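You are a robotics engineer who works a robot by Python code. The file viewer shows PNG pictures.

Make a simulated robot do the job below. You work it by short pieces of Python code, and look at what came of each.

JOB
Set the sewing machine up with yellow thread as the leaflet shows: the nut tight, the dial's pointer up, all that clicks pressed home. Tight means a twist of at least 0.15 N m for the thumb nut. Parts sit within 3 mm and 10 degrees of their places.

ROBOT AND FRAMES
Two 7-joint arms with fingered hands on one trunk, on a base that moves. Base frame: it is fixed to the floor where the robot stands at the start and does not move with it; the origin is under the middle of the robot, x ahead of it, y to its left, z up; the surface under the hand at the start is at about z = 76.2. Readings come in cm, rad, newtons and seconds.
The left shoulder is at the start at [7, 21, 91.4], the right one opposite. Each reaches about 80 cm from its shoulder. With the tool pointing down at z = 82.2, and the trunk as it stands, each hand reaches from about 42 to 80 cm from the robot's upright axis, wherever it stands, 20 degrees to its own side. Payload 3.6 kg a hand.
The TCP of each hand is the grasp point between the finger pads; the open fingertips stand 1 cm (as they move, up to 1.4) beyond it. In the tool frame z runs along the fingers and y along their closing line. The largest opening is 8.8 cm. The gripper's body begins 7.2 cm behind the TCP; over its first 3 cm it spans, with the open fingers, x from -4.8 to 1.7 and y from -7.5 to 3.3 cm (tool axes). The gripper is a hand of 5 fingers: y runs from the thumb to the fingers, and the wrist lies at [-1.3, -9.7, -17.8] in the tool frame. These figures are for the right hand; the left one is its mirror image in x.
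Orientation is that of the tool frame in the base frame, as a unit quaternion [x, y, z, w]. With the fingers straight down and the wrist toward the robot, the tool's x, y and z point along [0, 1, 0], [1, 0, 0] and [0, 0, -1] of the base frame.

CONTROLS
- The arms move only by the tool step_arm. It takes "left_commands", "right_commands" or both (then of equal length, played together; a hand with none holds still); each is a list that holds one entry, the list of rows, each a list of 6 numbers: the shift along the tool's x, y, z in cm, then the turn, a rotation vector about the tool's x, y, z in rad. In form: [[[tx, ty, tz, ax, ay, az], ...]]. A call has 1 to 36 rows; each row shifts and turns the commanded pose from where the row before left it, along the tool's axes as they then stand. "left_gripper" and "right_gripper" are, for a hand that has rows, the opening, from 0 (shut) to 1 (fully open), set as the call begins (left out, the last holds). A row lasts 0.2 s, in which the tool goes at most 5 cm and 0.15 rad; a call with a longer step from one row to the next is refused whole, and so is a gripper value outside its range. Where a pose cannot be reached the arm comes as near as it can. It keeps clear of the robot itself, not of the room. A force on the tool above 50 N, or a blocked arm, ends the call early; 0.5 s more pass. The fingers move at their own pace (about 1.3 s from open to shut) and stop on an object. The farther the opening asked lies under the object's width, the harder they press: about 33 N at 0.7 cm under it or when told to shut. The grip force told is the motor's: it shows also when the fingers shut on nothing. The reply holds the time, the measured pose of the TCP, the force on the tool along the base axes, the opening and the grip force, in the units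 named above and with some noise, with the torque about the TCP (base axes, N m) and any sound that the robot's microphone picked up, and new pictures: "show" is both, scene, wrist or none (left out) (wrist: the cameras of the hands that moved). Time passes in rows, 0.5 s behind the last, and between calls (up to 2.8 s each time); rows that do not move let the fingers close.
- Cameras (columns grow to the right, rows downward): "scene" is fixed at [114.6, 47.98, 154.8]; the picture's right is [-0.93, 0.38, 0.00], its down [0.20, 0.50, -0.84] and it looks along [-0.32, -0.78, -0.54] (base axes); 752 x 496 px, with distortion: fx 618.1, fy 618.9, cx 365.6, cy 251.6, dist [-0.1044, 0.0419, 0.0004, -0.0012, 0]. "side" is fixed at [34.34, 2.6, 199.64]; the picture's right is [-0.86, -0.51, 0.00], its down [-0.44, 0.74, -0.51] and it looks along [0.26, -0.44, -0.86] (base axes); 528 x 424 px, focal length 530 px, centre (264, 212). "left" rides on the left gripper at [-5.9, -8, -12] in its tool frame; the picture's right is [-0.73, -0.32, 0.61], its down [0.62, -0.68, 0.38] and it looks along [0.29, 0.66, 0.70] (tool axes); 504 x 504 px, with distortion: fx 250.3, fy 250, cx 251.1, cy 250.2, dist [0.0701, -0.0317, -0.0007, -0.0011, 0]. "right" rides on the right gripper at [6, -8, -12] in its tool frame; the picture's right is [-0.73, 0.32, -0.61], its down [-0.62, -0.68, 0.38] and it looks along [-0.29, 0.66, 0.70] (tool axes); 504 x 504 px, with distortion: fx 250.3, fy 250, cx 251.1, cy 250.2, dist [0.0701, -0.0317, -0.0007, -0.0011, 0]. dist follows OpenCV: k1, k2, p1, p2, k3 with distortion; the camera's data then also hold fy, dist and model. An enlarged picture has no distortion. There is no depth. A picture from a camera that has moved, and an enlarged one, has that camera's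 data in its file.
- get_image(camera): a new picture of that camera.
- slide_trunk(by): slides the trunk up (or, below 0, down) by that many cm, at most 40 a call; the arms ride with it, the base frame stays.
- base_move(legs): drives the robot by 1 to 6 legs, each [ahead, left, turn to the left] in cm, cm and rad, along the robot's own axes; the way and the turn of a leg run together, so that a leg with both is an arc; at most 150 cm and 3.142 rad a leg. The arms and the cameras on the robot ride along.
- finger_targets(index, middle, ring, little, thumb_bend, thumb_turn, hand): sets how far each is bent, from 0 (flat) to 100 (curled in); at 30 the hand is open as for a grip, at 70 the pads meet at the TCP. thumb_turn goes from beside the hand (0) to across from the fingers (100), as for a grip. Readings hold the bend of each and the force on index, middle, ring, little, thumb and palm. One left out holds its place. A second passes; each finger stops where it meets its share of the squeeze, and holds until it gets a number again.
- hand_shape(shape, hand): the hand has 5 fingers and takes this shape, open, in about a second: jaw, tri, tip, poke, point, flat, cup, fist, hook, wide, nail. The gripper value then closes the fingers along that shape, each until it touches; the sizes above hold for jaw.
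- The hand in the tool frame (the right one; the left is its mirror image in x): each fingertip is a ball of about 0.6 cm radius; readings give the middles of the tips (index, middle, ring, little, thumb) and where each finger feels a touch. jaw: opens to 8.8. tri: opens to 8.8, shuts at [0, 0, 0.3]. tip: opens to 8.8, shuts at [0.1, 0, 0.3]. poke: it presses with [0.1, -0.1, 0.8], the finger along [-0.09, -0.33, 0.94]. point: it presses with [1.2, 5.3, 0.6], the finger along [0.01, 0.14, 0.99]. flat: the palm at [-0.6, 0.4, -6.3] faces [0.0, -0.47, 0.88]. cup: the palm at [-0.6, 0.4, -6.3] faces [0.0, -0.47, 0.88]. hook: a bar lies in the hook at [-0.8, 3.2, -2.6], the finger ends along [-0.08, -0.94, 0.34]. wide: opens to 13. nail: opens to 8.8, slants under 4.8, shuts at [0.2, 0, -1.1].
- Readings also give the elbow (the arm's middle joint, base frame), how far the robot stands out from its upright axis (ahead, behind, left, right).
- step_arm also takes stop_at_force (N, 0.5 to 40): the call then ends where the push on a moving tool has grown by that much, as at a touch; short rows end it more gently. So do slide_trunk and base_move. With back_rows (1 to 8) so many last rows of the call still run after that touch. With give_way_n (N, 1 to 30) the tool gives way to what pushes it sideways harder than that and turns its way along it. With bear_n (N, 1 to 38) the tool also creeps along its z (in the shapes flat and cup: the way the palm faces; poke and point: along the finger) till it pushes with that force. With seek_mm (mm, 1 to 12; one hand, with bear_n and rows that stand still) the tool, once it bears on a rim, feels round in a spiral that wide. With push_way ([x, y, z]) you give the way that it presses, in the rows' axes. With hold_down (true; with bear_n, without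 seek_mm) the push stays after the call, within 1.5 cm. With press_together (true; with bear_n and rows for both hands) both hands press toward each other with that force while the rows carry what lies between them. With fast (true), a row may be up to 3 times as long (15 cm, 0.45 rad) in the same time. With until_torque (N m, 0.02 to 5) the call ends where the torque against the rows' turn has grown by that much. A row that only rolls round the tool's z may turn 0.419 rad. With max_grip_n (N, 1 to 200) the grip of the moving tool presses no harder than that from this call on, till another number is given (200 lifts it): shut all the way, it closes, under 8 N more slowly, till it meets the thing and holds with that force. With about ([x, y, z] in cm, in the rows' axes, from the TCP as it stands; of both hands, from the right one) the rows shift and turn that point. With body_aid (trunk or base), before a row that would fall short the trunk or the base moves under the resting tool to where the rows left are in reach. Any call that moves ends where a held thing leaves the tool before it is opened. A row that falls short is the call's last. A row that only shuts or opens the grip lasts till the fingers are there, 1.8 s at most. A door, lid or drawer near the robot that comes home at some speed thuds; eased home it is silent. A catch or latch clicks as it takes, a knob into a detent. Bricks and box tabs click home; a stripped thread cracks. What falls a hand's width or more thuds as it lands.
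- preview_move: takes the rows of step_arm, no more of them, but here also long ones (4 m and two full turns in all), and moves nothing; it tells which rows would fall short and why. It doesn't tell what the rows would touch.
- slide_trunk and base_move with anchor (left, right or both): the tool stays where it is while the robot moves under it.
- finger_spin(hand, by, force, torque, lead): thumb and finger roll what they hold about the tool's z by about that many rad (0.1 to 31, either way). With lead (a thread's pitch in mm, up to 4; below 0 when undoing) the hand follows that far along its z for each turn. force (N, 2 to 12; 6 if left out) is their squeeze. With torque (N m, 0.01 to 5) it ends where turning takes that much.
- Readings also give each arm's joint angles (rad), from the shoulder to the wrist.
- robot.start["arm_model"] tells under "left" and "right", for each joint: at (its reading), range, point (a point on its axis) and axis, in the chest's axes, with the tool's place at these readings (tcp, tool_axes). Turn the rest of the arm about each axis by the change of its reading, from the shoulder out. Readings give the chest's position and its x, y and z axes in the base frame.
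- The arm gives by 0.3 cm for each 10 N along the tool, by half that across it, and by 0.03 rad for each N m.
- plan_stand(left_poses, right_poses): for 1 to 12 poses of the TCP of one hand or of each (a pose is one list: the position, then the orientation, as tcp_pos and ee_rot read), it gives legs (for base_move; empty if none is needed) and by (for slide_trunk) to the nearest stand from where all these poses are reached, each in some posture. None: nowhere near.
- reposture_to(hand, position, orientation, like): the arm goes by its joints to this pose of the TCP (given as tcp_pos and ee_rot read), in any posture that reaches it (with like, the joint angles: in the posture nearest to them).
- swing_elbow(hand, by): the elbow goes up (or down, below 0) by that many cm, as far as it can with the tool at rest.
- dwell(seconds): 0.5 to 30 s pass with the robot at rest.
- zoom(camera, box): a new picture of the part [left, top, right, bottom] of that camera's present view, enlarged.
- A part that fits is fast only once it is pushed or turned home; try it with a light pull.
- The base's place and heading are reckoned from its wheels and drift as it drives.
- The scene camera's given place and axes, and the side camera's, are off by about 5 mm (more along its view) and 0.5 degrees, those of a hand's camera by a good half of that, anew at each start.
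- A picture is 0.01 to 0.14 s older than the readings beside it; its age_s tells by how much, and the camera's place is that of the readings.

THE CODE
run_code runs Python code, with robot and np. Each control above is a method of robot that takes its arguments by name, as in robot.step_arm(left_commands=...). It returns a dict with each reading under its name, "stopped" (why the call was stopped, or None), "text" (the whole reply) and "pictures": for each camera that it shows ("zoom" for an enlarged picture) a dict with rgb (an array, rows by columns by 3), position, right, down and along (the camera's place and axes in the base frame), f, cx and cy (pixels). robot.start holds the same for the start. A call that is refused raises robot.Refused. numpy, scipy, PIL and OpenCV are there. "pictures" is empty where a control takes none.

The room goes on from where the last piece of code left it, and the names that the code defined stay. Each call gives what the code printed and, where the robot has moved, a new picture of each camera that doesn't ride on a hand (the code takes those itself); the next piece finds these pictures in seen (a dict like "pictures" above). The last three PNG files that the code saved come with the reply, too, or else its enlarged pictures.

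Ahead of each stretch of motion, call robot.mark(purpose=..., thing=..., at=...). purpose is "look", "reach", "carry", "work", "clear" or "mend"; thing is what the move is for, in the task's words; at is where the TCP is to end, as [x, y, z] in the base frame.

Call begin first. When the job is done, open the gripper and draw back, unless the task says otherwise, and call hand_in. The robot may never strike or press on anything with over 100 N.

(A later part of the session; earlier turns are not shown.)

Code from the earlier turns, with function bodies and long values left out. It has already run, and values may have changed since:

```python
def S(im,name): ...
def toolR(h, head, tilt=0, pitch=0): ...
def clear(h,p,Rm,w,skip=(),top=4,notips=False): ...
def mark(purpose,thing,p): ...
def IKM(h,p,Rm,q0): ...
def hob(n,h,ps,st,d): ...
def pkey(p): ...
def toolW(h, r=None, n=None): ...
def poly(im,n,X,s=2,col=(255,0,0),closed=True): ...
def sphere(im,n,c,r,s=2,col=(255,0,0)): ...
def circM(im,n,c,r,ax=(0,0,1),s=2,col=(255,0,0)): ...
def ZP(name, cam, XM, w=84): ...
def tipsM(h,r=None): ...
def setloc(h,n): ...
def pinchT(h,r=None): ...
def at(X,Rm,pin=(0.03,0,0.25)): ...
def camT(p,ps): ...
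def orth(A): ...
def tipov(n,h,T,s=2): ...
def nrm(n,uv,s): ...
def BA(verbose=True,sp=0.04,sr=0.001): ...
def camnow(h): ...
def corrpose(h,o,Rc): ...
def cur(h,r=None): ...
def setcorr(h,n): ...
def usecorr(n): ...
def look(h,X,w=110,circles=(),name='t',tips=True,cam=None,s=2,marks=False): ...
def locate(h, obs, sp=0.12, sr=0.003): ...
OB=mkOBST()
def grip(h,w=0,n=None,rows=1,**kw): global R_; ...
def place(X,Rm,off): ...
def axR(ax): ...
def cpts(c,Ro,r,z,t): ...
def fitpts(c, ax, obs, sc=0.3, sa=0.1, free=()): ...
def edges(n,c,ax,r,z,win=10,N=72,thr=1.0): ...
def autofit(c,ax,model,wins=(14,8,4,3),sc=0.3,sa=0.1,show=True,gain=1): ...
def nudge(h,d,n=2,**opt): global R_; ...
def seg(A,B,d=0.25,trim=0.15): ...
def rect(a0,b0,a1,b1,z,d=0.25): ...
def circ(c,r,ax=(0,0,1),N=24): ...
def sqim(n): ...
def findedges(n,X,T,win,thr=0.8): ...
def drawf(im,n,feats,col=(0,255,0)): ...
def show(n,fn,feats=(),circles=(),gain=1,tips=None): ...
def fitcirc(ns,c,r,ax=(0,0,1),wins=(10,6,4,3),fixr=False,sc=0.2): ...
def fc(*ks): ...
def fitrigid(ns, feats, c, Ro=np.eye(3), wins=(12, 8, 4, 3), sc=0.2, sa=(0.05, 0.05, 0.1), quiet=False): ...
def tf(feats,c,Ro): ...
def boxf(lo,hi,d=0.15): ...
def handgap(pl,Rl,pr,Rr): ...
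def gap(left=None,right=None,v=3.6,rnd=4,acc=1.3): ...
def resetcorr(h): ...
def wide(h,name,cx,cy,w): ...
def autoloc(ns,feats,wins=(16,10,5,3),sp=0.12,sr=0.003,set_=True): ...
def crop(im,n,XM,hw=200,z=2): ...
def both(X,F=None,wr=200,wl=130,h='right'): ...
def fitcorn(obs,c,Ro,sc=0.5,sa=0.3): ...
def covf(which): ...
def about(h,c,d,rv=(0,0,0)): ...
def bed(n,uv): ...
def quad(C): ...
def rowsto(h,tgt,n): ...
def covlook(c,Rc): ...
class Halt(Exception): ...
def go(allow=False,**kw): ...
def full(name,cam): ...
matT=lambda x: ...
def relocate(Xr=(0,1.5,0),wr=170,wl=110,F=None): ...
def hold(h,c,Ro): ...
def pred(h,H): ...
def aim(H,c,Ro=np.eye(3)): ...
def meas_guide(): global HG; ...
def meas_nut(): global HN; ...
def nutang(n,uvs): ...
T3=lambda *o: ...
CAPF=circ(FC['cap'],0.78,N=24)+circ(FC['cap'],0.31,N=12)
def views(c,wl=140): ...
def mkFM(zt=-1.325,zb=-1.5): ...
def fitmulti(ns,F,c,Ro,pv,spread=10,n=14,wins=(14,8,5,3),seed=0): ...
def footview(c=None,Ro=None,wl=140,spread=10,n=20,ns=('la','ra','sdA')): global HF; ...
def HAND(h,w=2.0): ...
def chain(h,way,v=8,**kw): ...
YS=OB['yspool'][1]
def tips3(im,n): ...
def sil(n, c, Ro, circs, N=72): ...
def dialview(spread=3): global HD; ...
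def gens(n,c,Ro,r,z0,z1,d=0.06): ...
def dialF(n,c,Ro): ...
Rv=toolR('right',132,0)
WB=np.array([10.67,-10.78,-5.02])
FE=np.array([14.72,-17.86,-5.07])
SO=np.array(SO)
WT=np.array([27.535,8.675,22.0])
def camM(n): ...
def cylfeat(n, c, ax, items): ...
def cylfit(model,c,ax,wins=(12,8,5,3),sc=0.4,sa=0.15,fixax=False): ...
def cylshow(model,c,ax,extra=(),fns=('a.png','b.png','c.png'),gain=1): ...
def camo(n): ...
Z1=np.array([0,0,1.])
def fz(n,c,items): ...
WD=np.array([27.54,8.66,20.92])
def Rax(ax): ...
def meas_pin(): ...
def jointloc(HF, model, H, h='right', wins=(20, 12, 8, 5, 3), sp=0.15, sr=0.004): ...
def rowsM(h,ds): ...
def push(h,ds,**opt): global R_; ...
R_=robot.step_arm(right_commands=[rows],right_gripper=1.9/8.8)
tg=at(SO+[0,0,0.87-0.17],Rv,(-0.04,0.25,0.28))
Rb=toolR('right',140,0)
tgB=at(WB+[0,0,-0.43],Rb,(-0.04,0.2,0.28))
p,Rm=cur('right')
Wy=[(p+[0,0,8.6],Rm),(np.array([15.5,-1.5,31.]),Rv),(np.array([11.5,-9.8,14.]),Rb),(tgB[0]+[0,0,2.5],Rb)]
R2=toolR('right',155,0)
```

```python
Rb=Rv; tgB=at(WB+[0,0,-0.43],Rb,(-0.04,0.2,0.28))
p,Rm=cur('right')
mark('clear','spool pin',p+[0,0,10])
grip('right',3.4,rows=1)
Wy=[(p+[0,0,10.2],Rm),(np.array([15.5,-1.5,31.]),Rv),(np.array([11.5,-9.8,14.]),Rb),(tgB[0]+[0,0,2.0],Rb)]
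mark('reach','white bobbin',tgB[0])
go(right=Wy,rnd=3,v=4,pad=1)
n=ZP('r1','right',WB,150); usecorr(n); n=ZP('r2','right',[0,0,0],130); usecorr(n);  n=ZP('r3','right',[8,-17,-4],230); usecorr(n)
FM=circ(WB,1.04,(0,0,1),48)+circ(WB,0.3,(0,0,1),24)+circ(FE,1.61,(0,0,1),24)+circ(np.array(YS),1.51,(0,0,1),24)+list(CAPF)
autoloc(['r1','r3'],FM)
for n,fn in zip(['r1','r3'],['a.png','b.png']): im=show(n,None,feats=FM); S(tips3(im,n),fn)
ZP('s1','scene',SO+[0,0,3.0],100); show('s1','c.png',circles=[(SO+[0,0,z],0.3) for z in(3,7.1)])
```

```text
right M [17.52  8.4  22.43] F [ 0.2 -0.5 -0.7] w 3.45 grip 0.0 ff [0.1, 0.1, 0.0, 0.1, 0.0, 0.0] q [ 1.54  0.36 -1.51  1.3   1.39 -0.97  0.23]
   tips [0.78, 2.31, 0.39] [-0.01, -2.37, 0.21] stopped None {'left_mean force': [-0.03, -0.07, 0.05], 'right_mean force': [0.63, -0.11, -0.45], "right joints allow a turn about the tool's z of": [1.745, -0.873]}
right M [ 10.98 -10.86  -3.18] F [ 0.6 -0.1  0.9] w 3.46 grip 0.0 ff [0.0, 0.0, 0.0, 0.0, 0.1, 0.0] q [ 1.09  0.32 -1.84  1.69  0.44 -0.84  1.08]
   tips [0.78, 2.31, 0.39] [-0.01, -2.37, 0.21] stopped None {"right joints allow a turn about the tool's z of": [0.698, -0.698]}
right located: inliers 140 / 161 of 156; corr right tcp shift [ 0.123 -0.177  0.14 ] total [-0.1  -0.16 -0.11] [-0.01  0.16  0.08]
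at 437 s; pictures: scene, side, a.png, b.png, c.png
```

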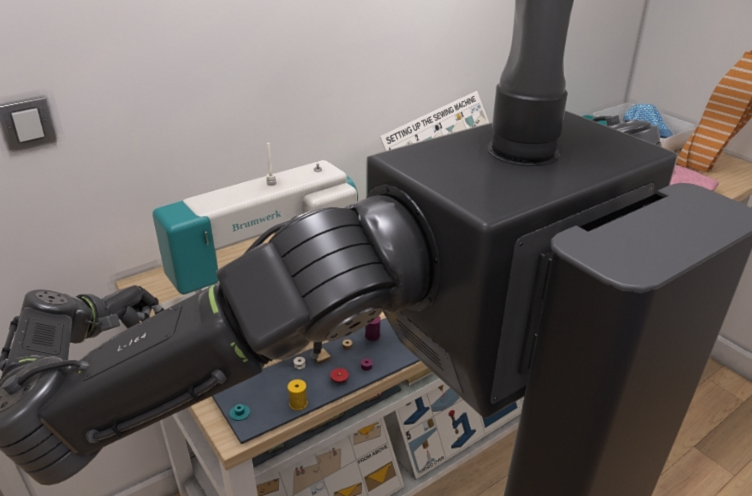

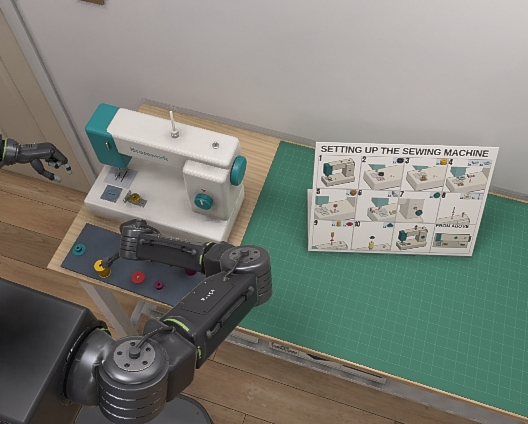

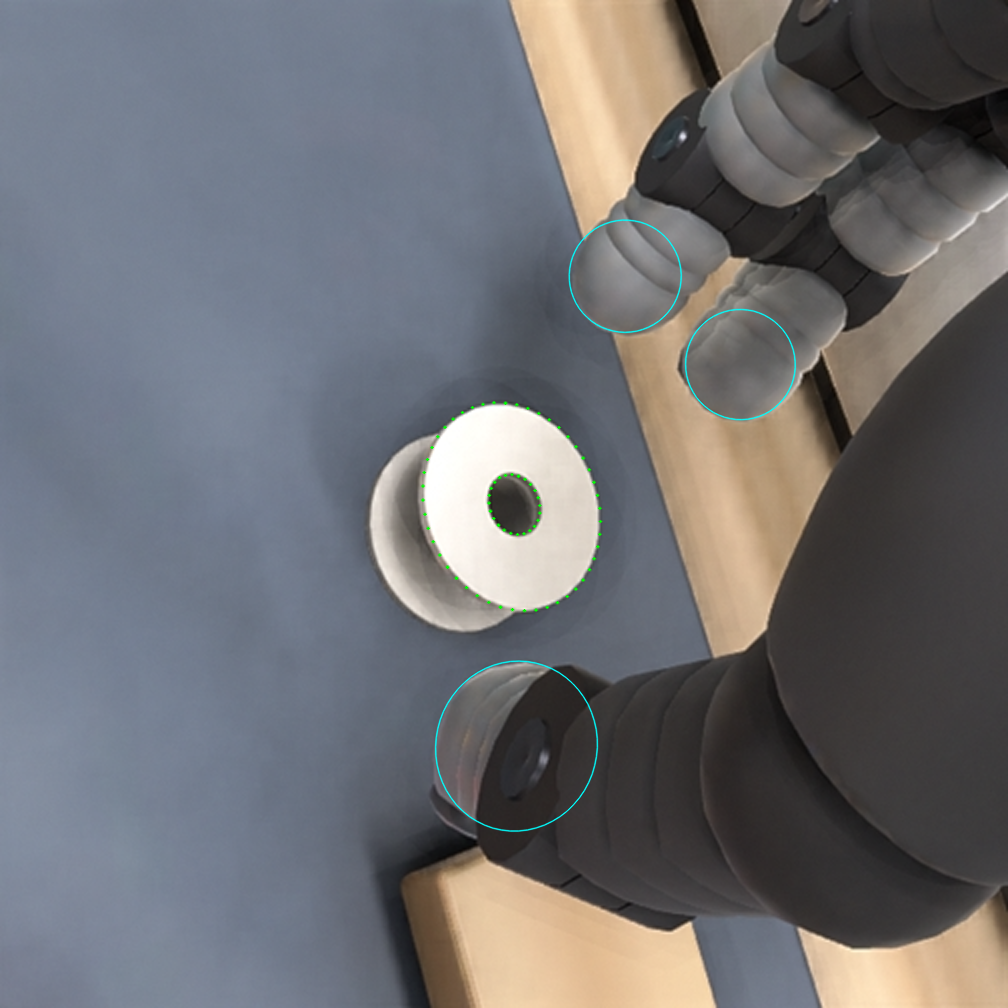

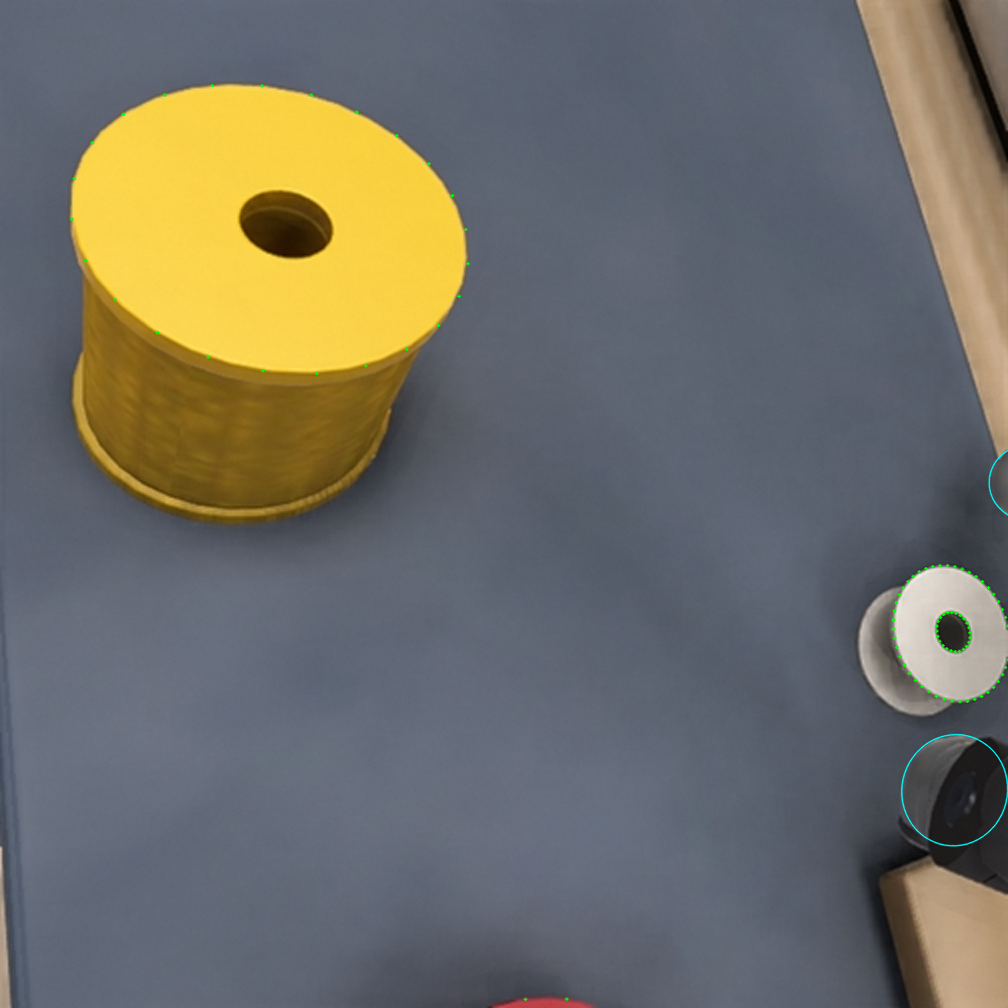

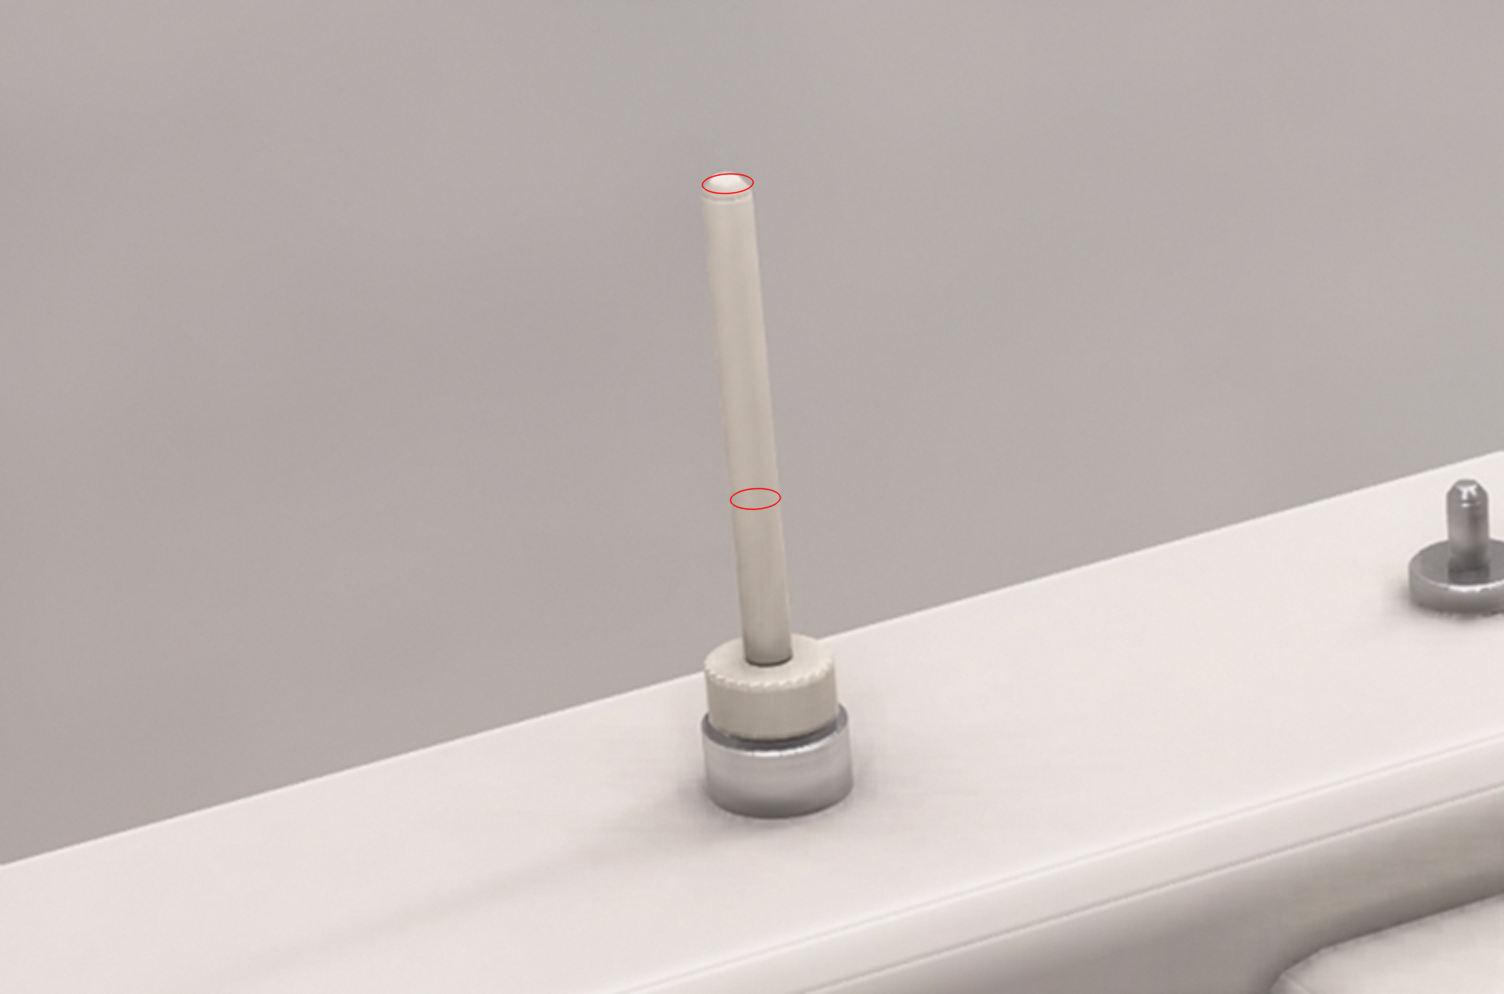

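```python
tgB=at(WB+[0,0,-0.43],Rb,(-0.02,0.15,0.29))
mark('reach','white bobbin',tgB[0])
go(right=[tgB],rw=3.0,v=0.7,pad=2,opt=dict(stop_at_force=2.5),allow=True)
n=ZP('r1','right',WB,150); usecorr(n); n=ZP('r3','right',[8,-17,-4],230); usecorr(n)
autoloc(['r1','r3'],FM)
im=show('r1',None,feats=FM); S(tips3(im,'r1'),'a.png')
ZP('s1','scene',WB,70); im=show('s1',None,circles=[(WB,1.04)]); S(tips3(im,'s1'),'b.png')
p,Rm=cur('right'); print(p, Rm.T@(WB-p), [ (p+Rm@np.array(R_['right_fingertips'][i])).round(2) for i in (0,1,4)])
```

```text
right M [ 10.7  -10.89  -5.11] F [-0.1  0.4  0.3] w 3.18 grip 0.1 ff [0.0, 0.1, 0.1, 0.1, 0.1, 0.0] q [ 1.04  0.3  -1.84  1.62  0.41 -0.8   1.08]
   tips [0.7, 2.12, 0.25] [-0.01, -2.18, 0.2] stopped None {'left_mean force': [0.04, 0.12, -0.01], 'right_mean force': [-0.06, 0.32, -0.26], "right joints allow a turn about the tool's z of": [0.698, -0.698]}
right located: inliers 118 / 143 of 156; corr right tcp shift [ 0.087 -0.033 -0.024] total [-0.01 -0.2  -0.13] [-0.09  0.19  0.02]
[ 10.78279185 -10.92164486  -5.13278394] [-0.01176273  0.18061465 -0.11289584] [array([ 8.84, -9.83, -5.38]), array([10.  , -8.98, -5.41]), array([ 12.26, -12.53,  -5.33])]
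at 439 s; pictures: scene, side, a.png, b.png
```

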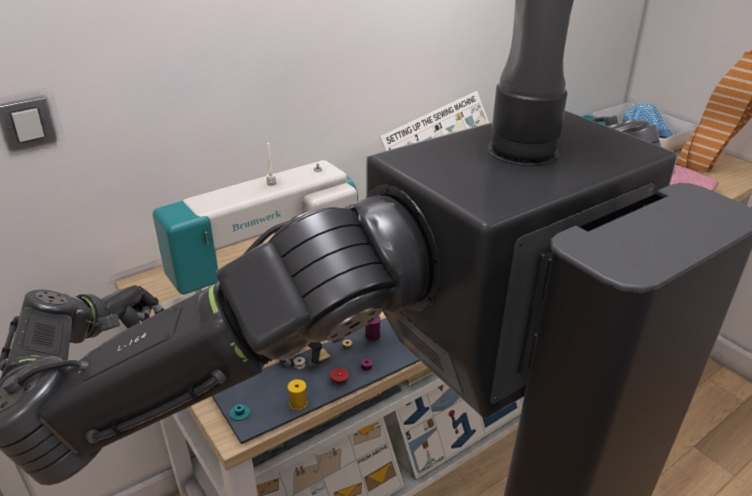

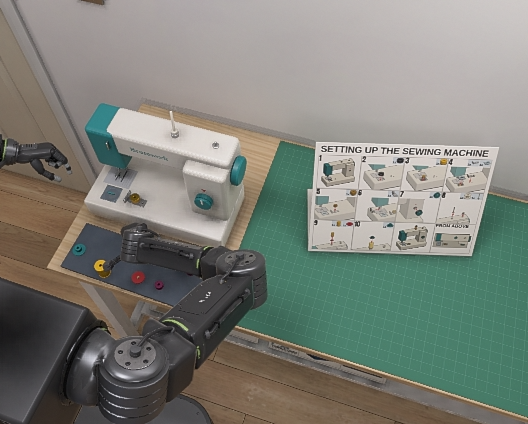

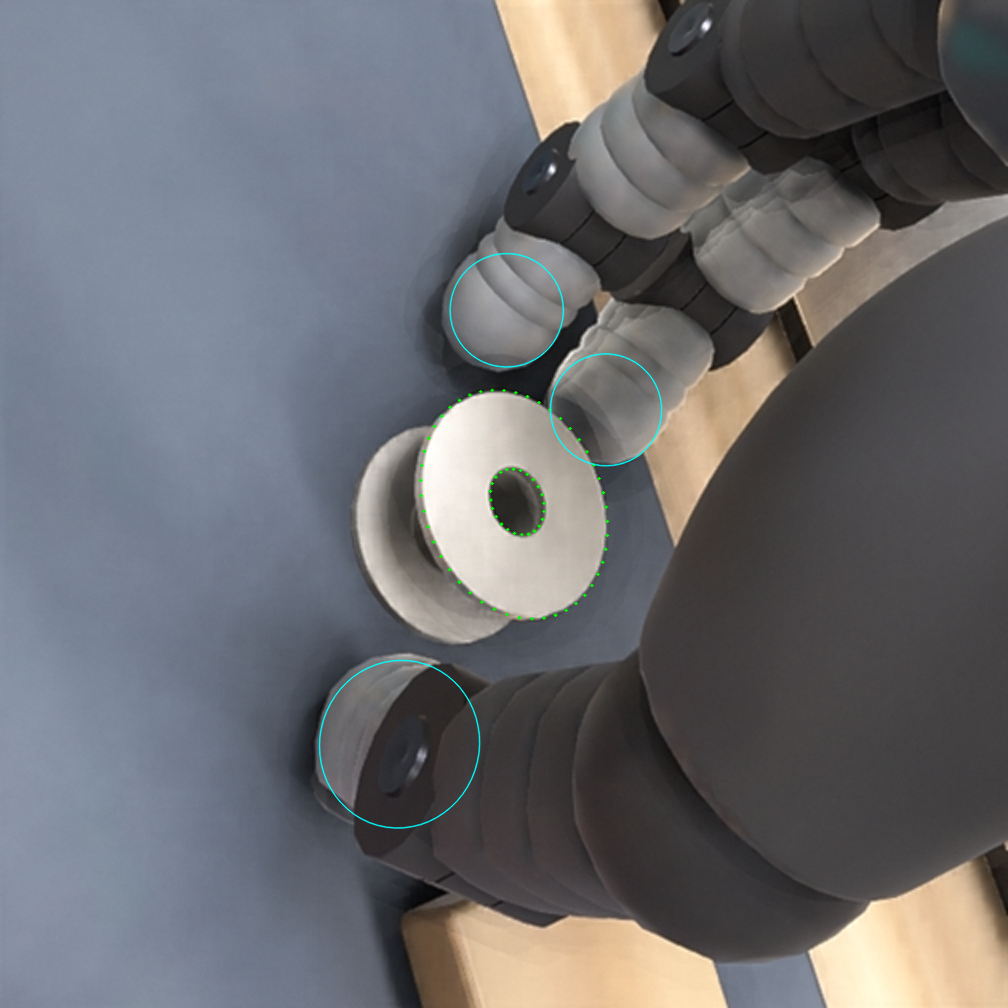

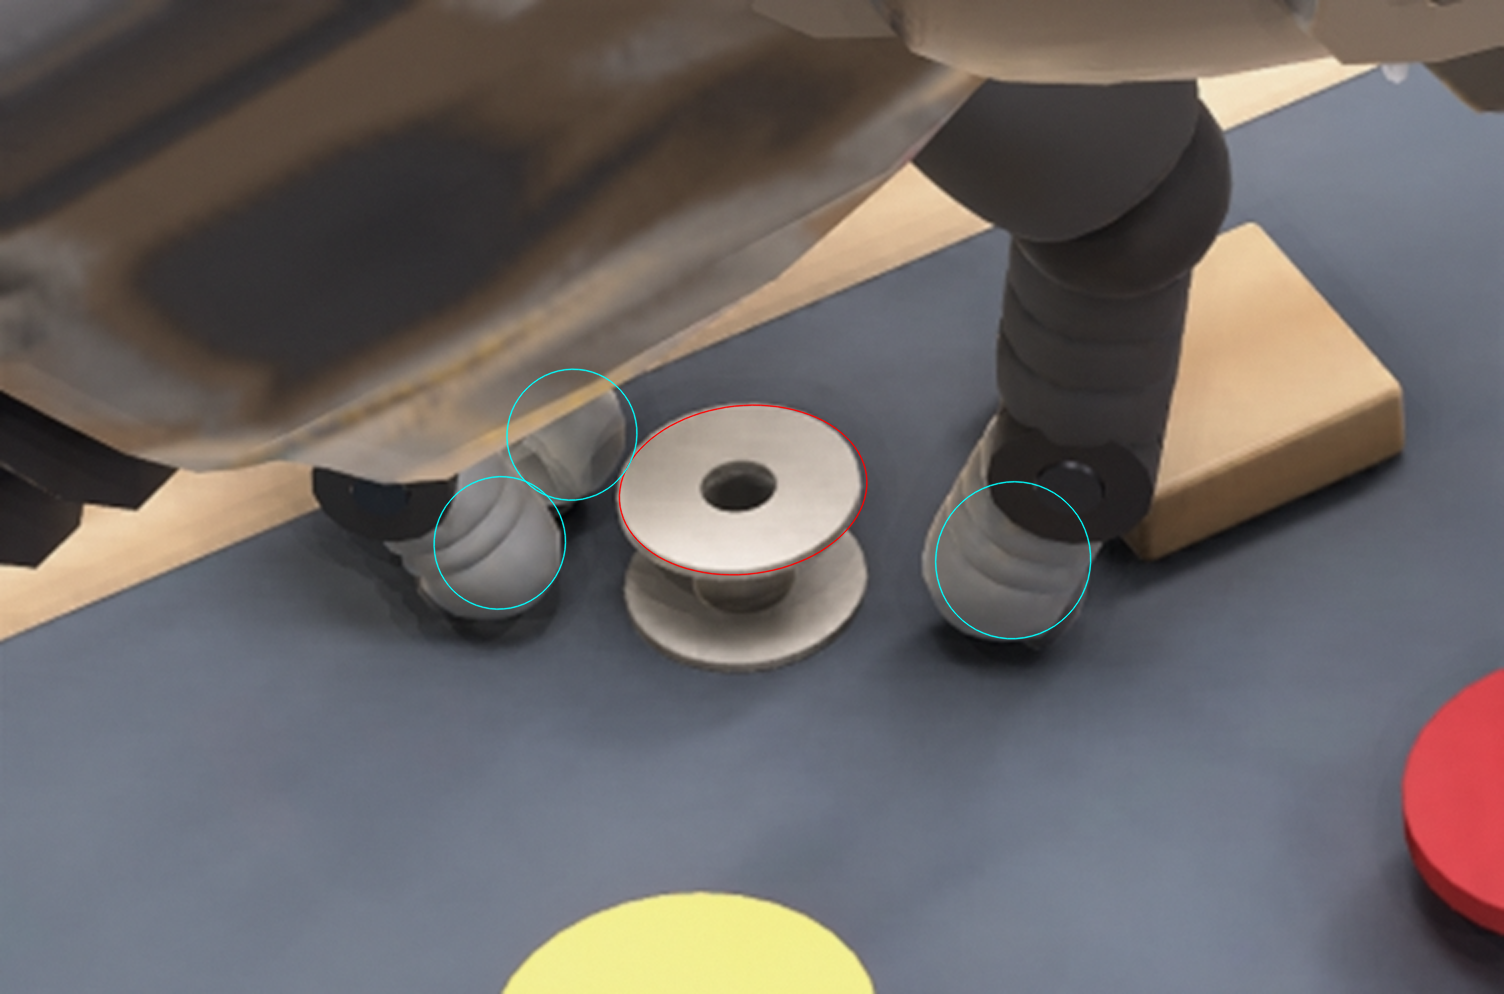

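```python
grip('right',0,n=7,rows=2)
print(R_['right_fingertips'])
n=ZP('r1','right',WB,150); usecorr(n); show('r1','a.png',circles=[(WB,1.04)])
ZP('s1','scene',WB,60); show('s1','b.png',circles=[(WB,1.04)])
```

```text
right M [ 10.78 -10.93  -5.11] F [-0.  -0.2  1.5] w 1.58 grip 5.2 ff [1.6, 2.0, 0.1, 0.1, 3.4, 0.0] q [ 1.04  0.3  -1.84  1.62  0.41 -0.81  1.08]
   tips [0.86, 1.26, 0.33] [0.08, -1.54, 0.16] stopped None {'left_mean force': [-0.07, 0.13, -0.05], 'right_mean force': [0.12, 0.08, 0.07], 'right_touch': [[0.62, 0.86, 0.31], [-0.65, 0.8, 0.28], None, None, [-0.01, -1.13, 0.17]], "right joints allow a turn about the tool's z of": [0.698, -0.698]}
[[0.86, 1.26, 0.33], [-0.66, 1.16, 0.31], [-2.11, -0.49, -5.03], [-3.01, -0.67, -5.58], [0.08, -1.54, 0.16]]
at 440 s; pictures: scene, side, a.png, b.png
```

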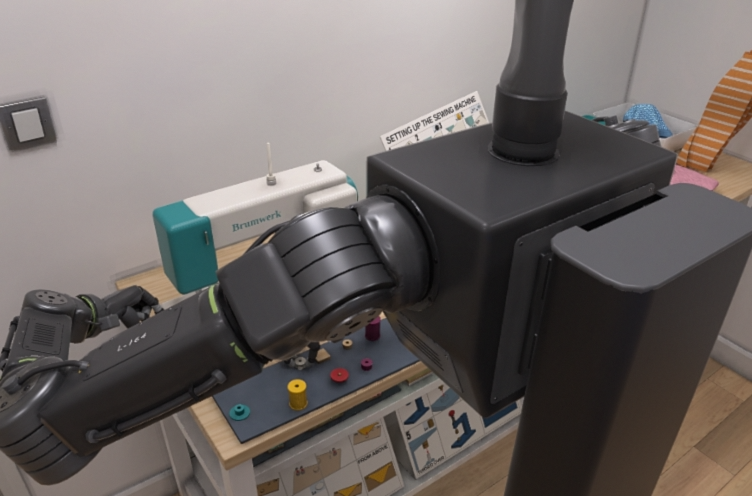

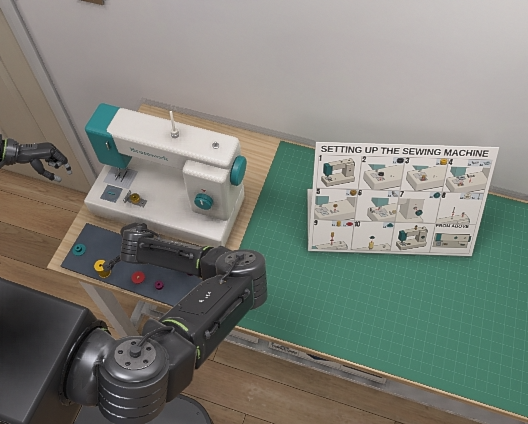

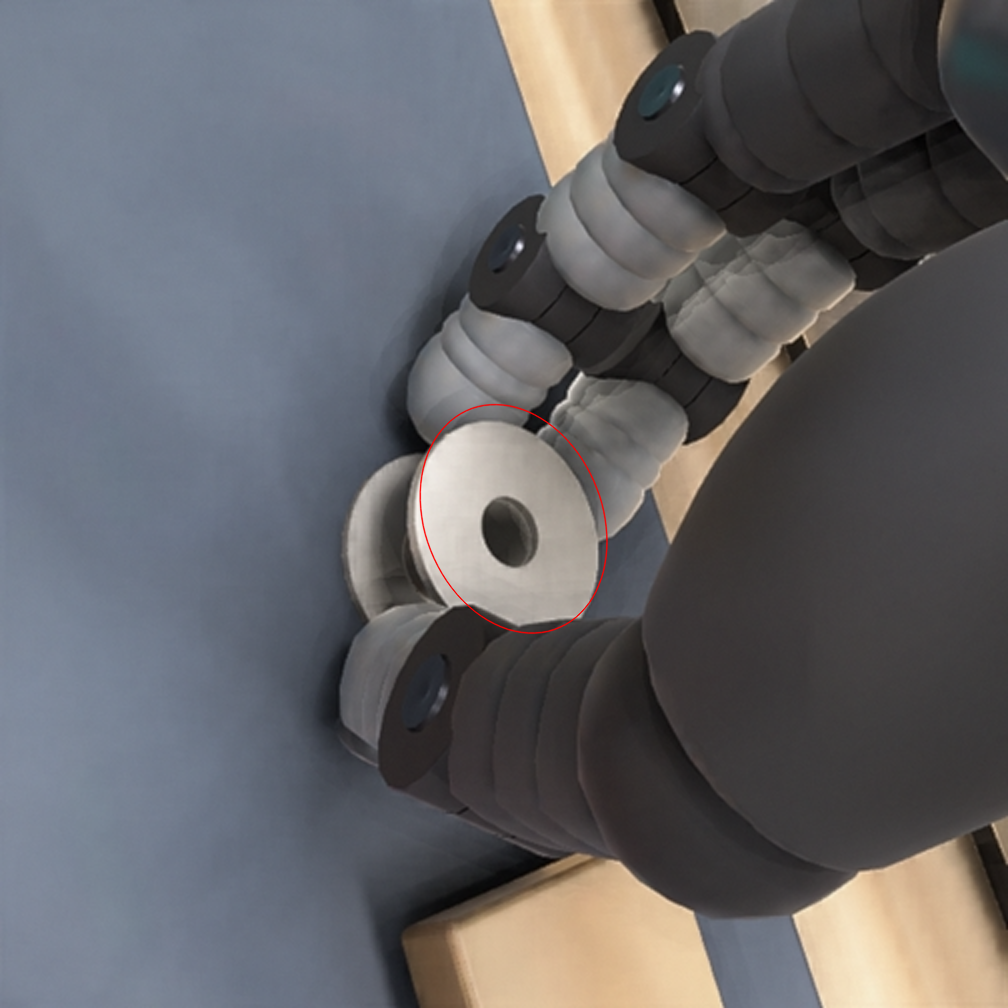

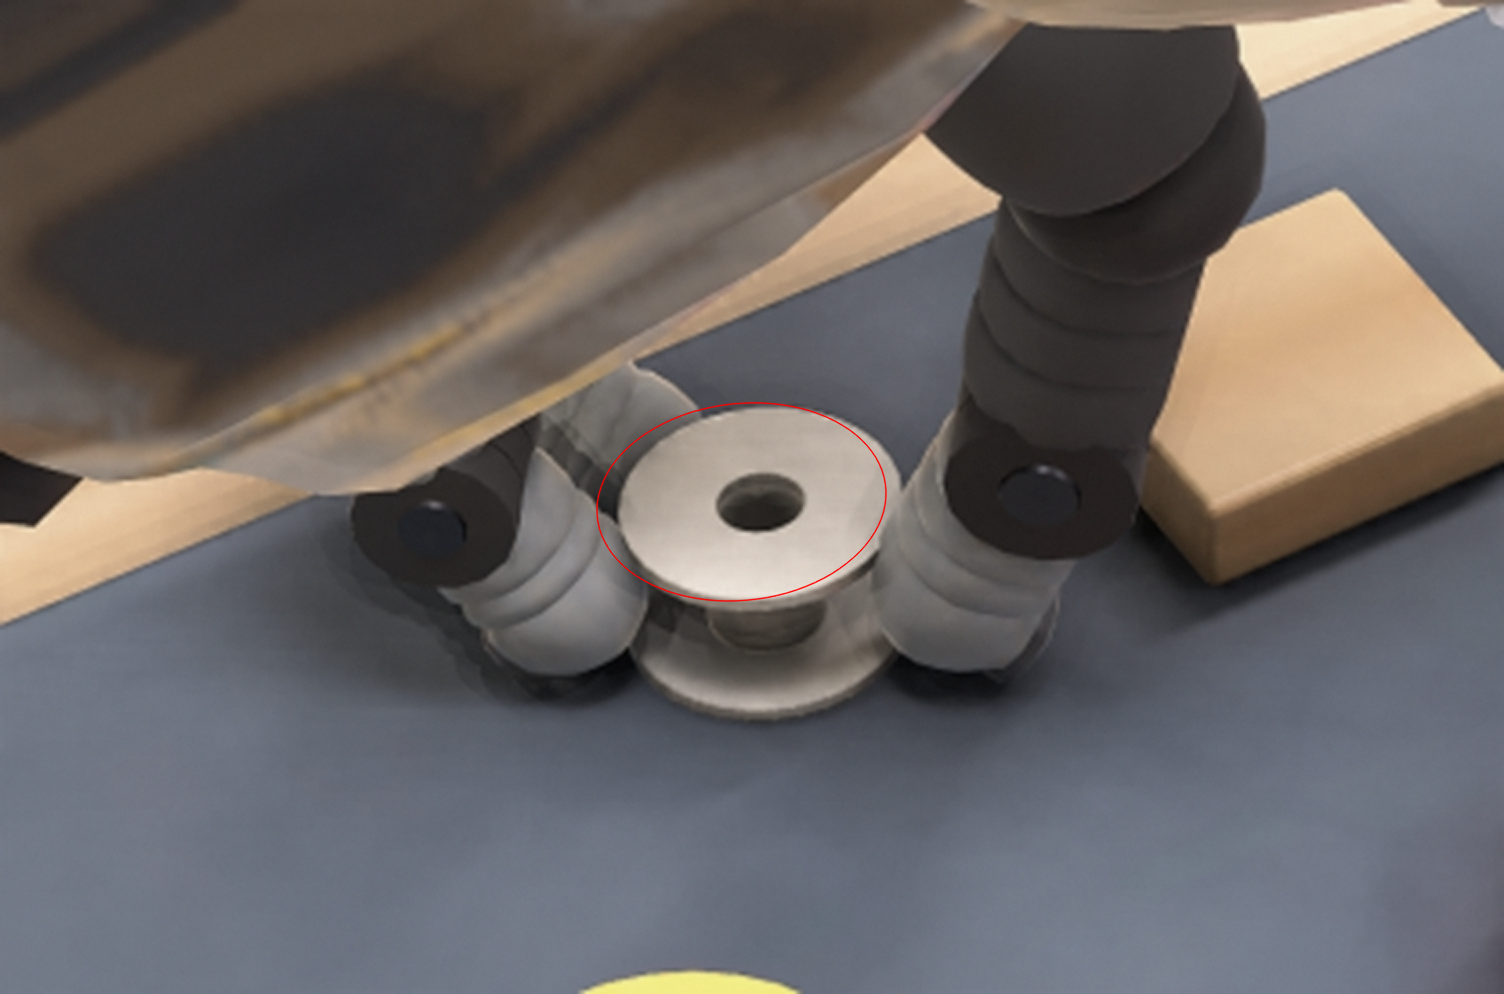

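```python
OB.pop('wbob')
p,Rm=cur('right')
H=(np.array([0.03,0.03,-0.1]),Rm.T@np.eye(3))
R2=toolR('right',155,0)
tgW=at(WT+[0,0,2.0],R2,H[0])
Wy=[(p+[0,0,5],Rm),(np.array([15,-10,10.]),Rm),(np.array([25.5,-4,25.5]),R2),(tgW[0]+[0,0,2.0],R2),tgW]
go(right=Wy,rnd=4,v=3.6,acc=1.0,dry=True)
mark('carry','white bobbin',tgW[0])
go(right=Wy,rnd=4,v=3.6,acc=1.0,pad=1,rw=0,opt=dict(max_grip_n=13))
n=ZP('r1','right',WT+[0,0,0.6],130); usecorr(n); im=show(n,None,circles=[(WD,0.78)]); S(im,'a.png')
ZP('s2','scene',WT+[0,0,0.8],50); show('s2','b.png',circles=[(WD,0.78)])
wide('right','r2',252,252,504); show('r2','c.png')
```

```text
right 18 rows [(0.25, 'table', 'mdist', 0), (1.32, 'block', 'tdist', 0), (1.7, 'spindle', 'idist', 100)]
every row is in reach
right fingertips at the last pose, as now bent (base frame): [[83.2, -54.9, 106.7], [82.9, -56.4, 106.7], [80.9, -57.3, 112.0], [80.6, -58.2, 112.5], [80.4, -55.0, 106.8]]
right M [27.59  8.65 24.05] F [-0.7 -0.8 -0.3] w 1.38 grip 13.2 ff [6.0, 6.4, 0.0, 0.0, 10.4, 0.1] q [ 1.56  0.53 -1.5   1.17  1.88 -1.07 -0.6 ]
   tips [0.77, 1.14, 0.27] [0.02, -1.33, 0.16] stopped None {'right_touch': [[0.63, 0.82, 0.33], [-0.59, 0.82, 0.27], None, None, [0.03, -1.01, 0.25]], "right joints allow a turn about the tool's z of": [2.269, -0.524]}
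at 445 s; pictures: scene, side, a.png, b.png, c.png
```

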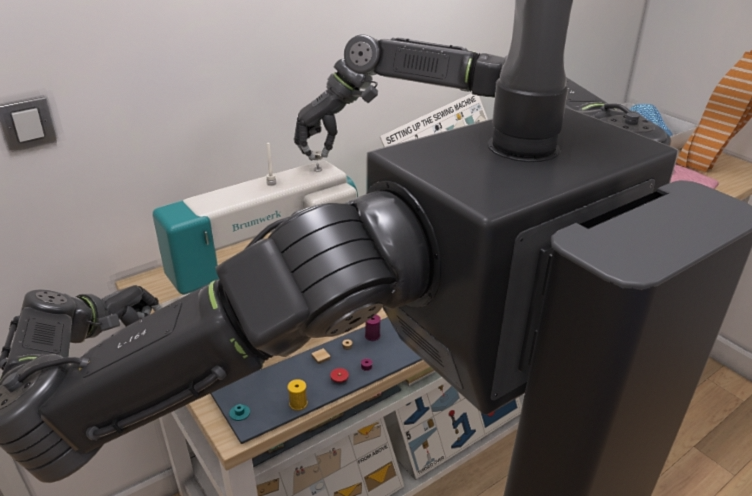

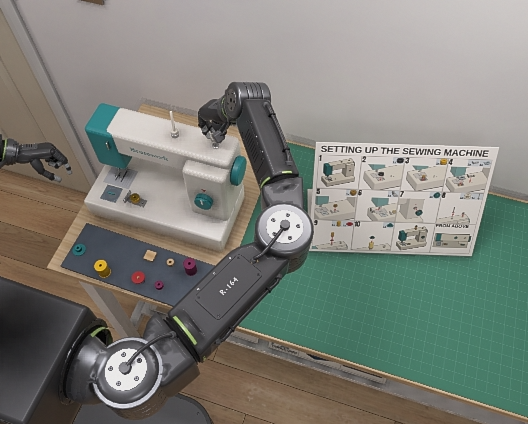

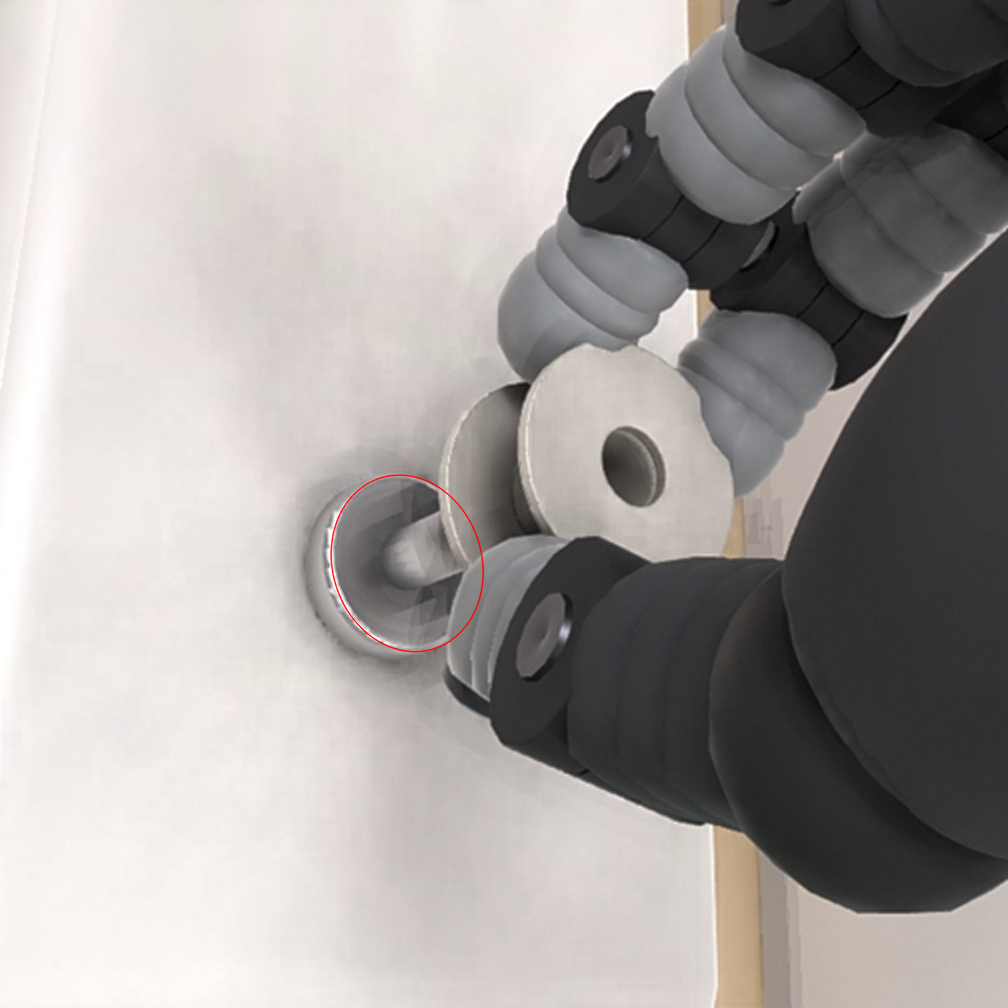

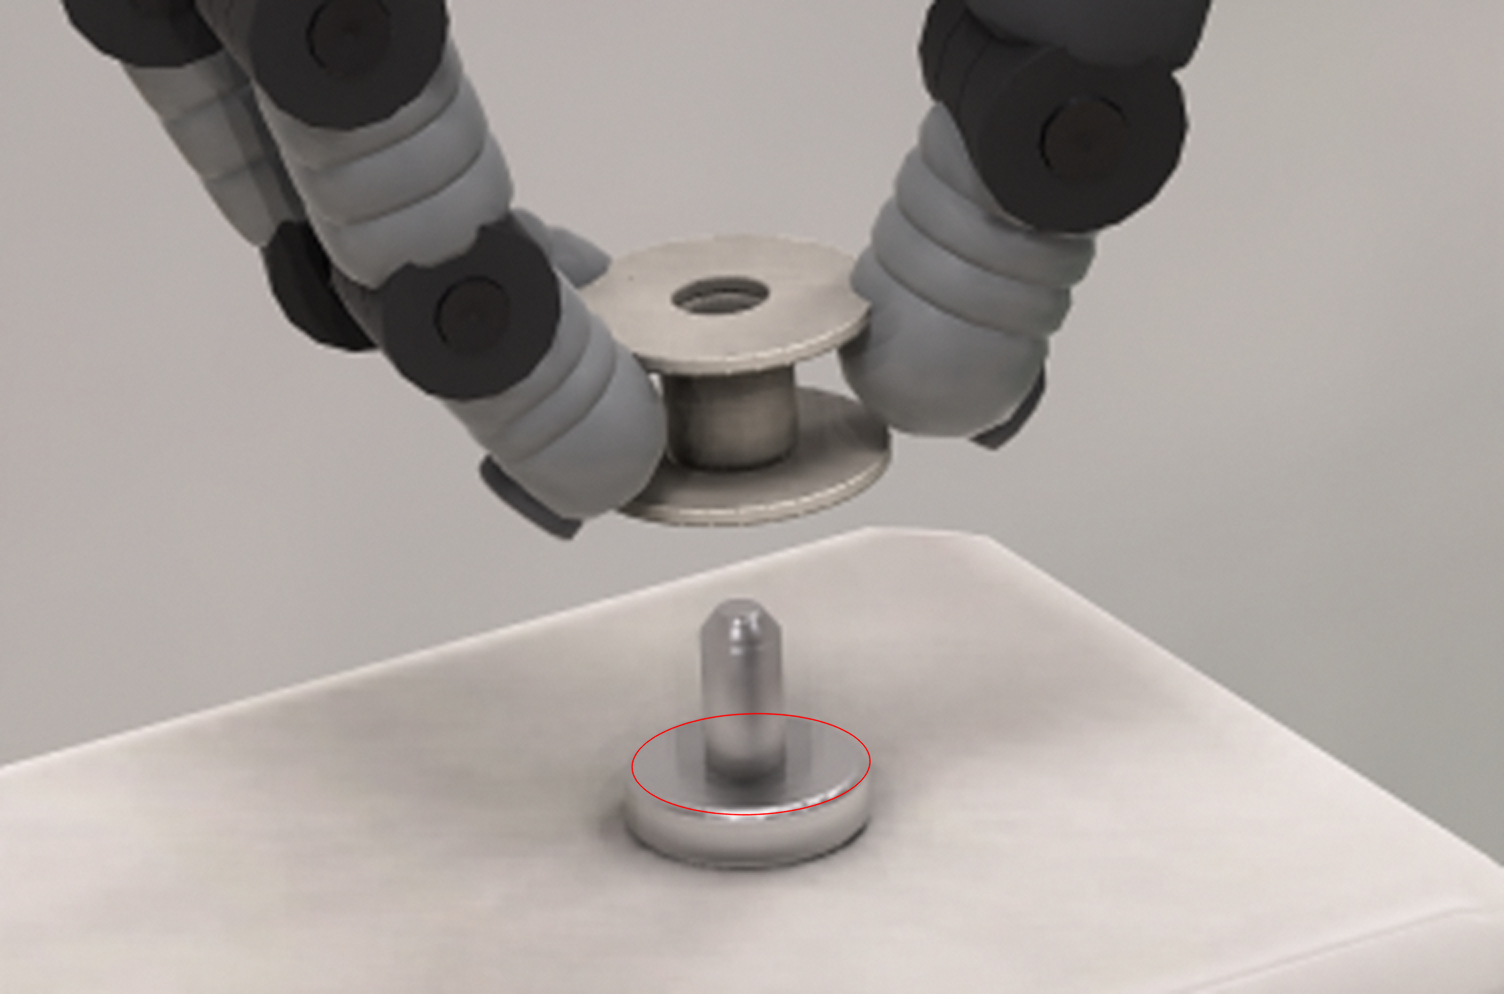

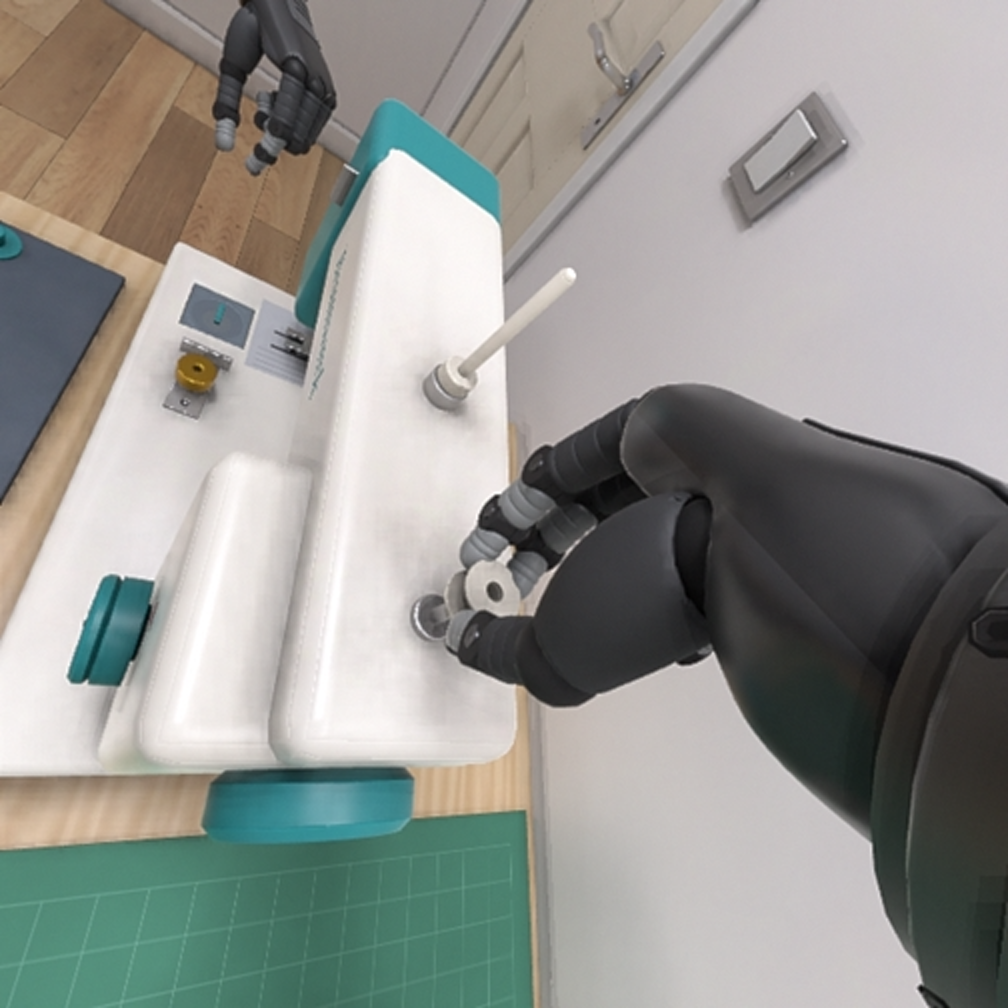

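```python
ZP('d1','side',WT+[0,0,0.8],50)
MWs=[('g',0.265,0.25,0.85),('c',0.8,-0.36,-70,70),('g',0.8,-0.3,-0.08),('c',0.78,0,110,150),('c',0.78,0,-150,-110)]
cw,_=cylfit({'sW':MWs,'dW':MWs},WD,Z1,wins=(8,5,3),fixax=True)
cylshow({'sW':MWs,'dW':MWs},cw,Z1)
show('d1','c.png')
```

```text
c [27.522  8.71  20.866] ax [-0. -0.  1.] tilt 0.0 inl 108 / 121
at 445 s; pictures: a.png, b.png, c.png
```

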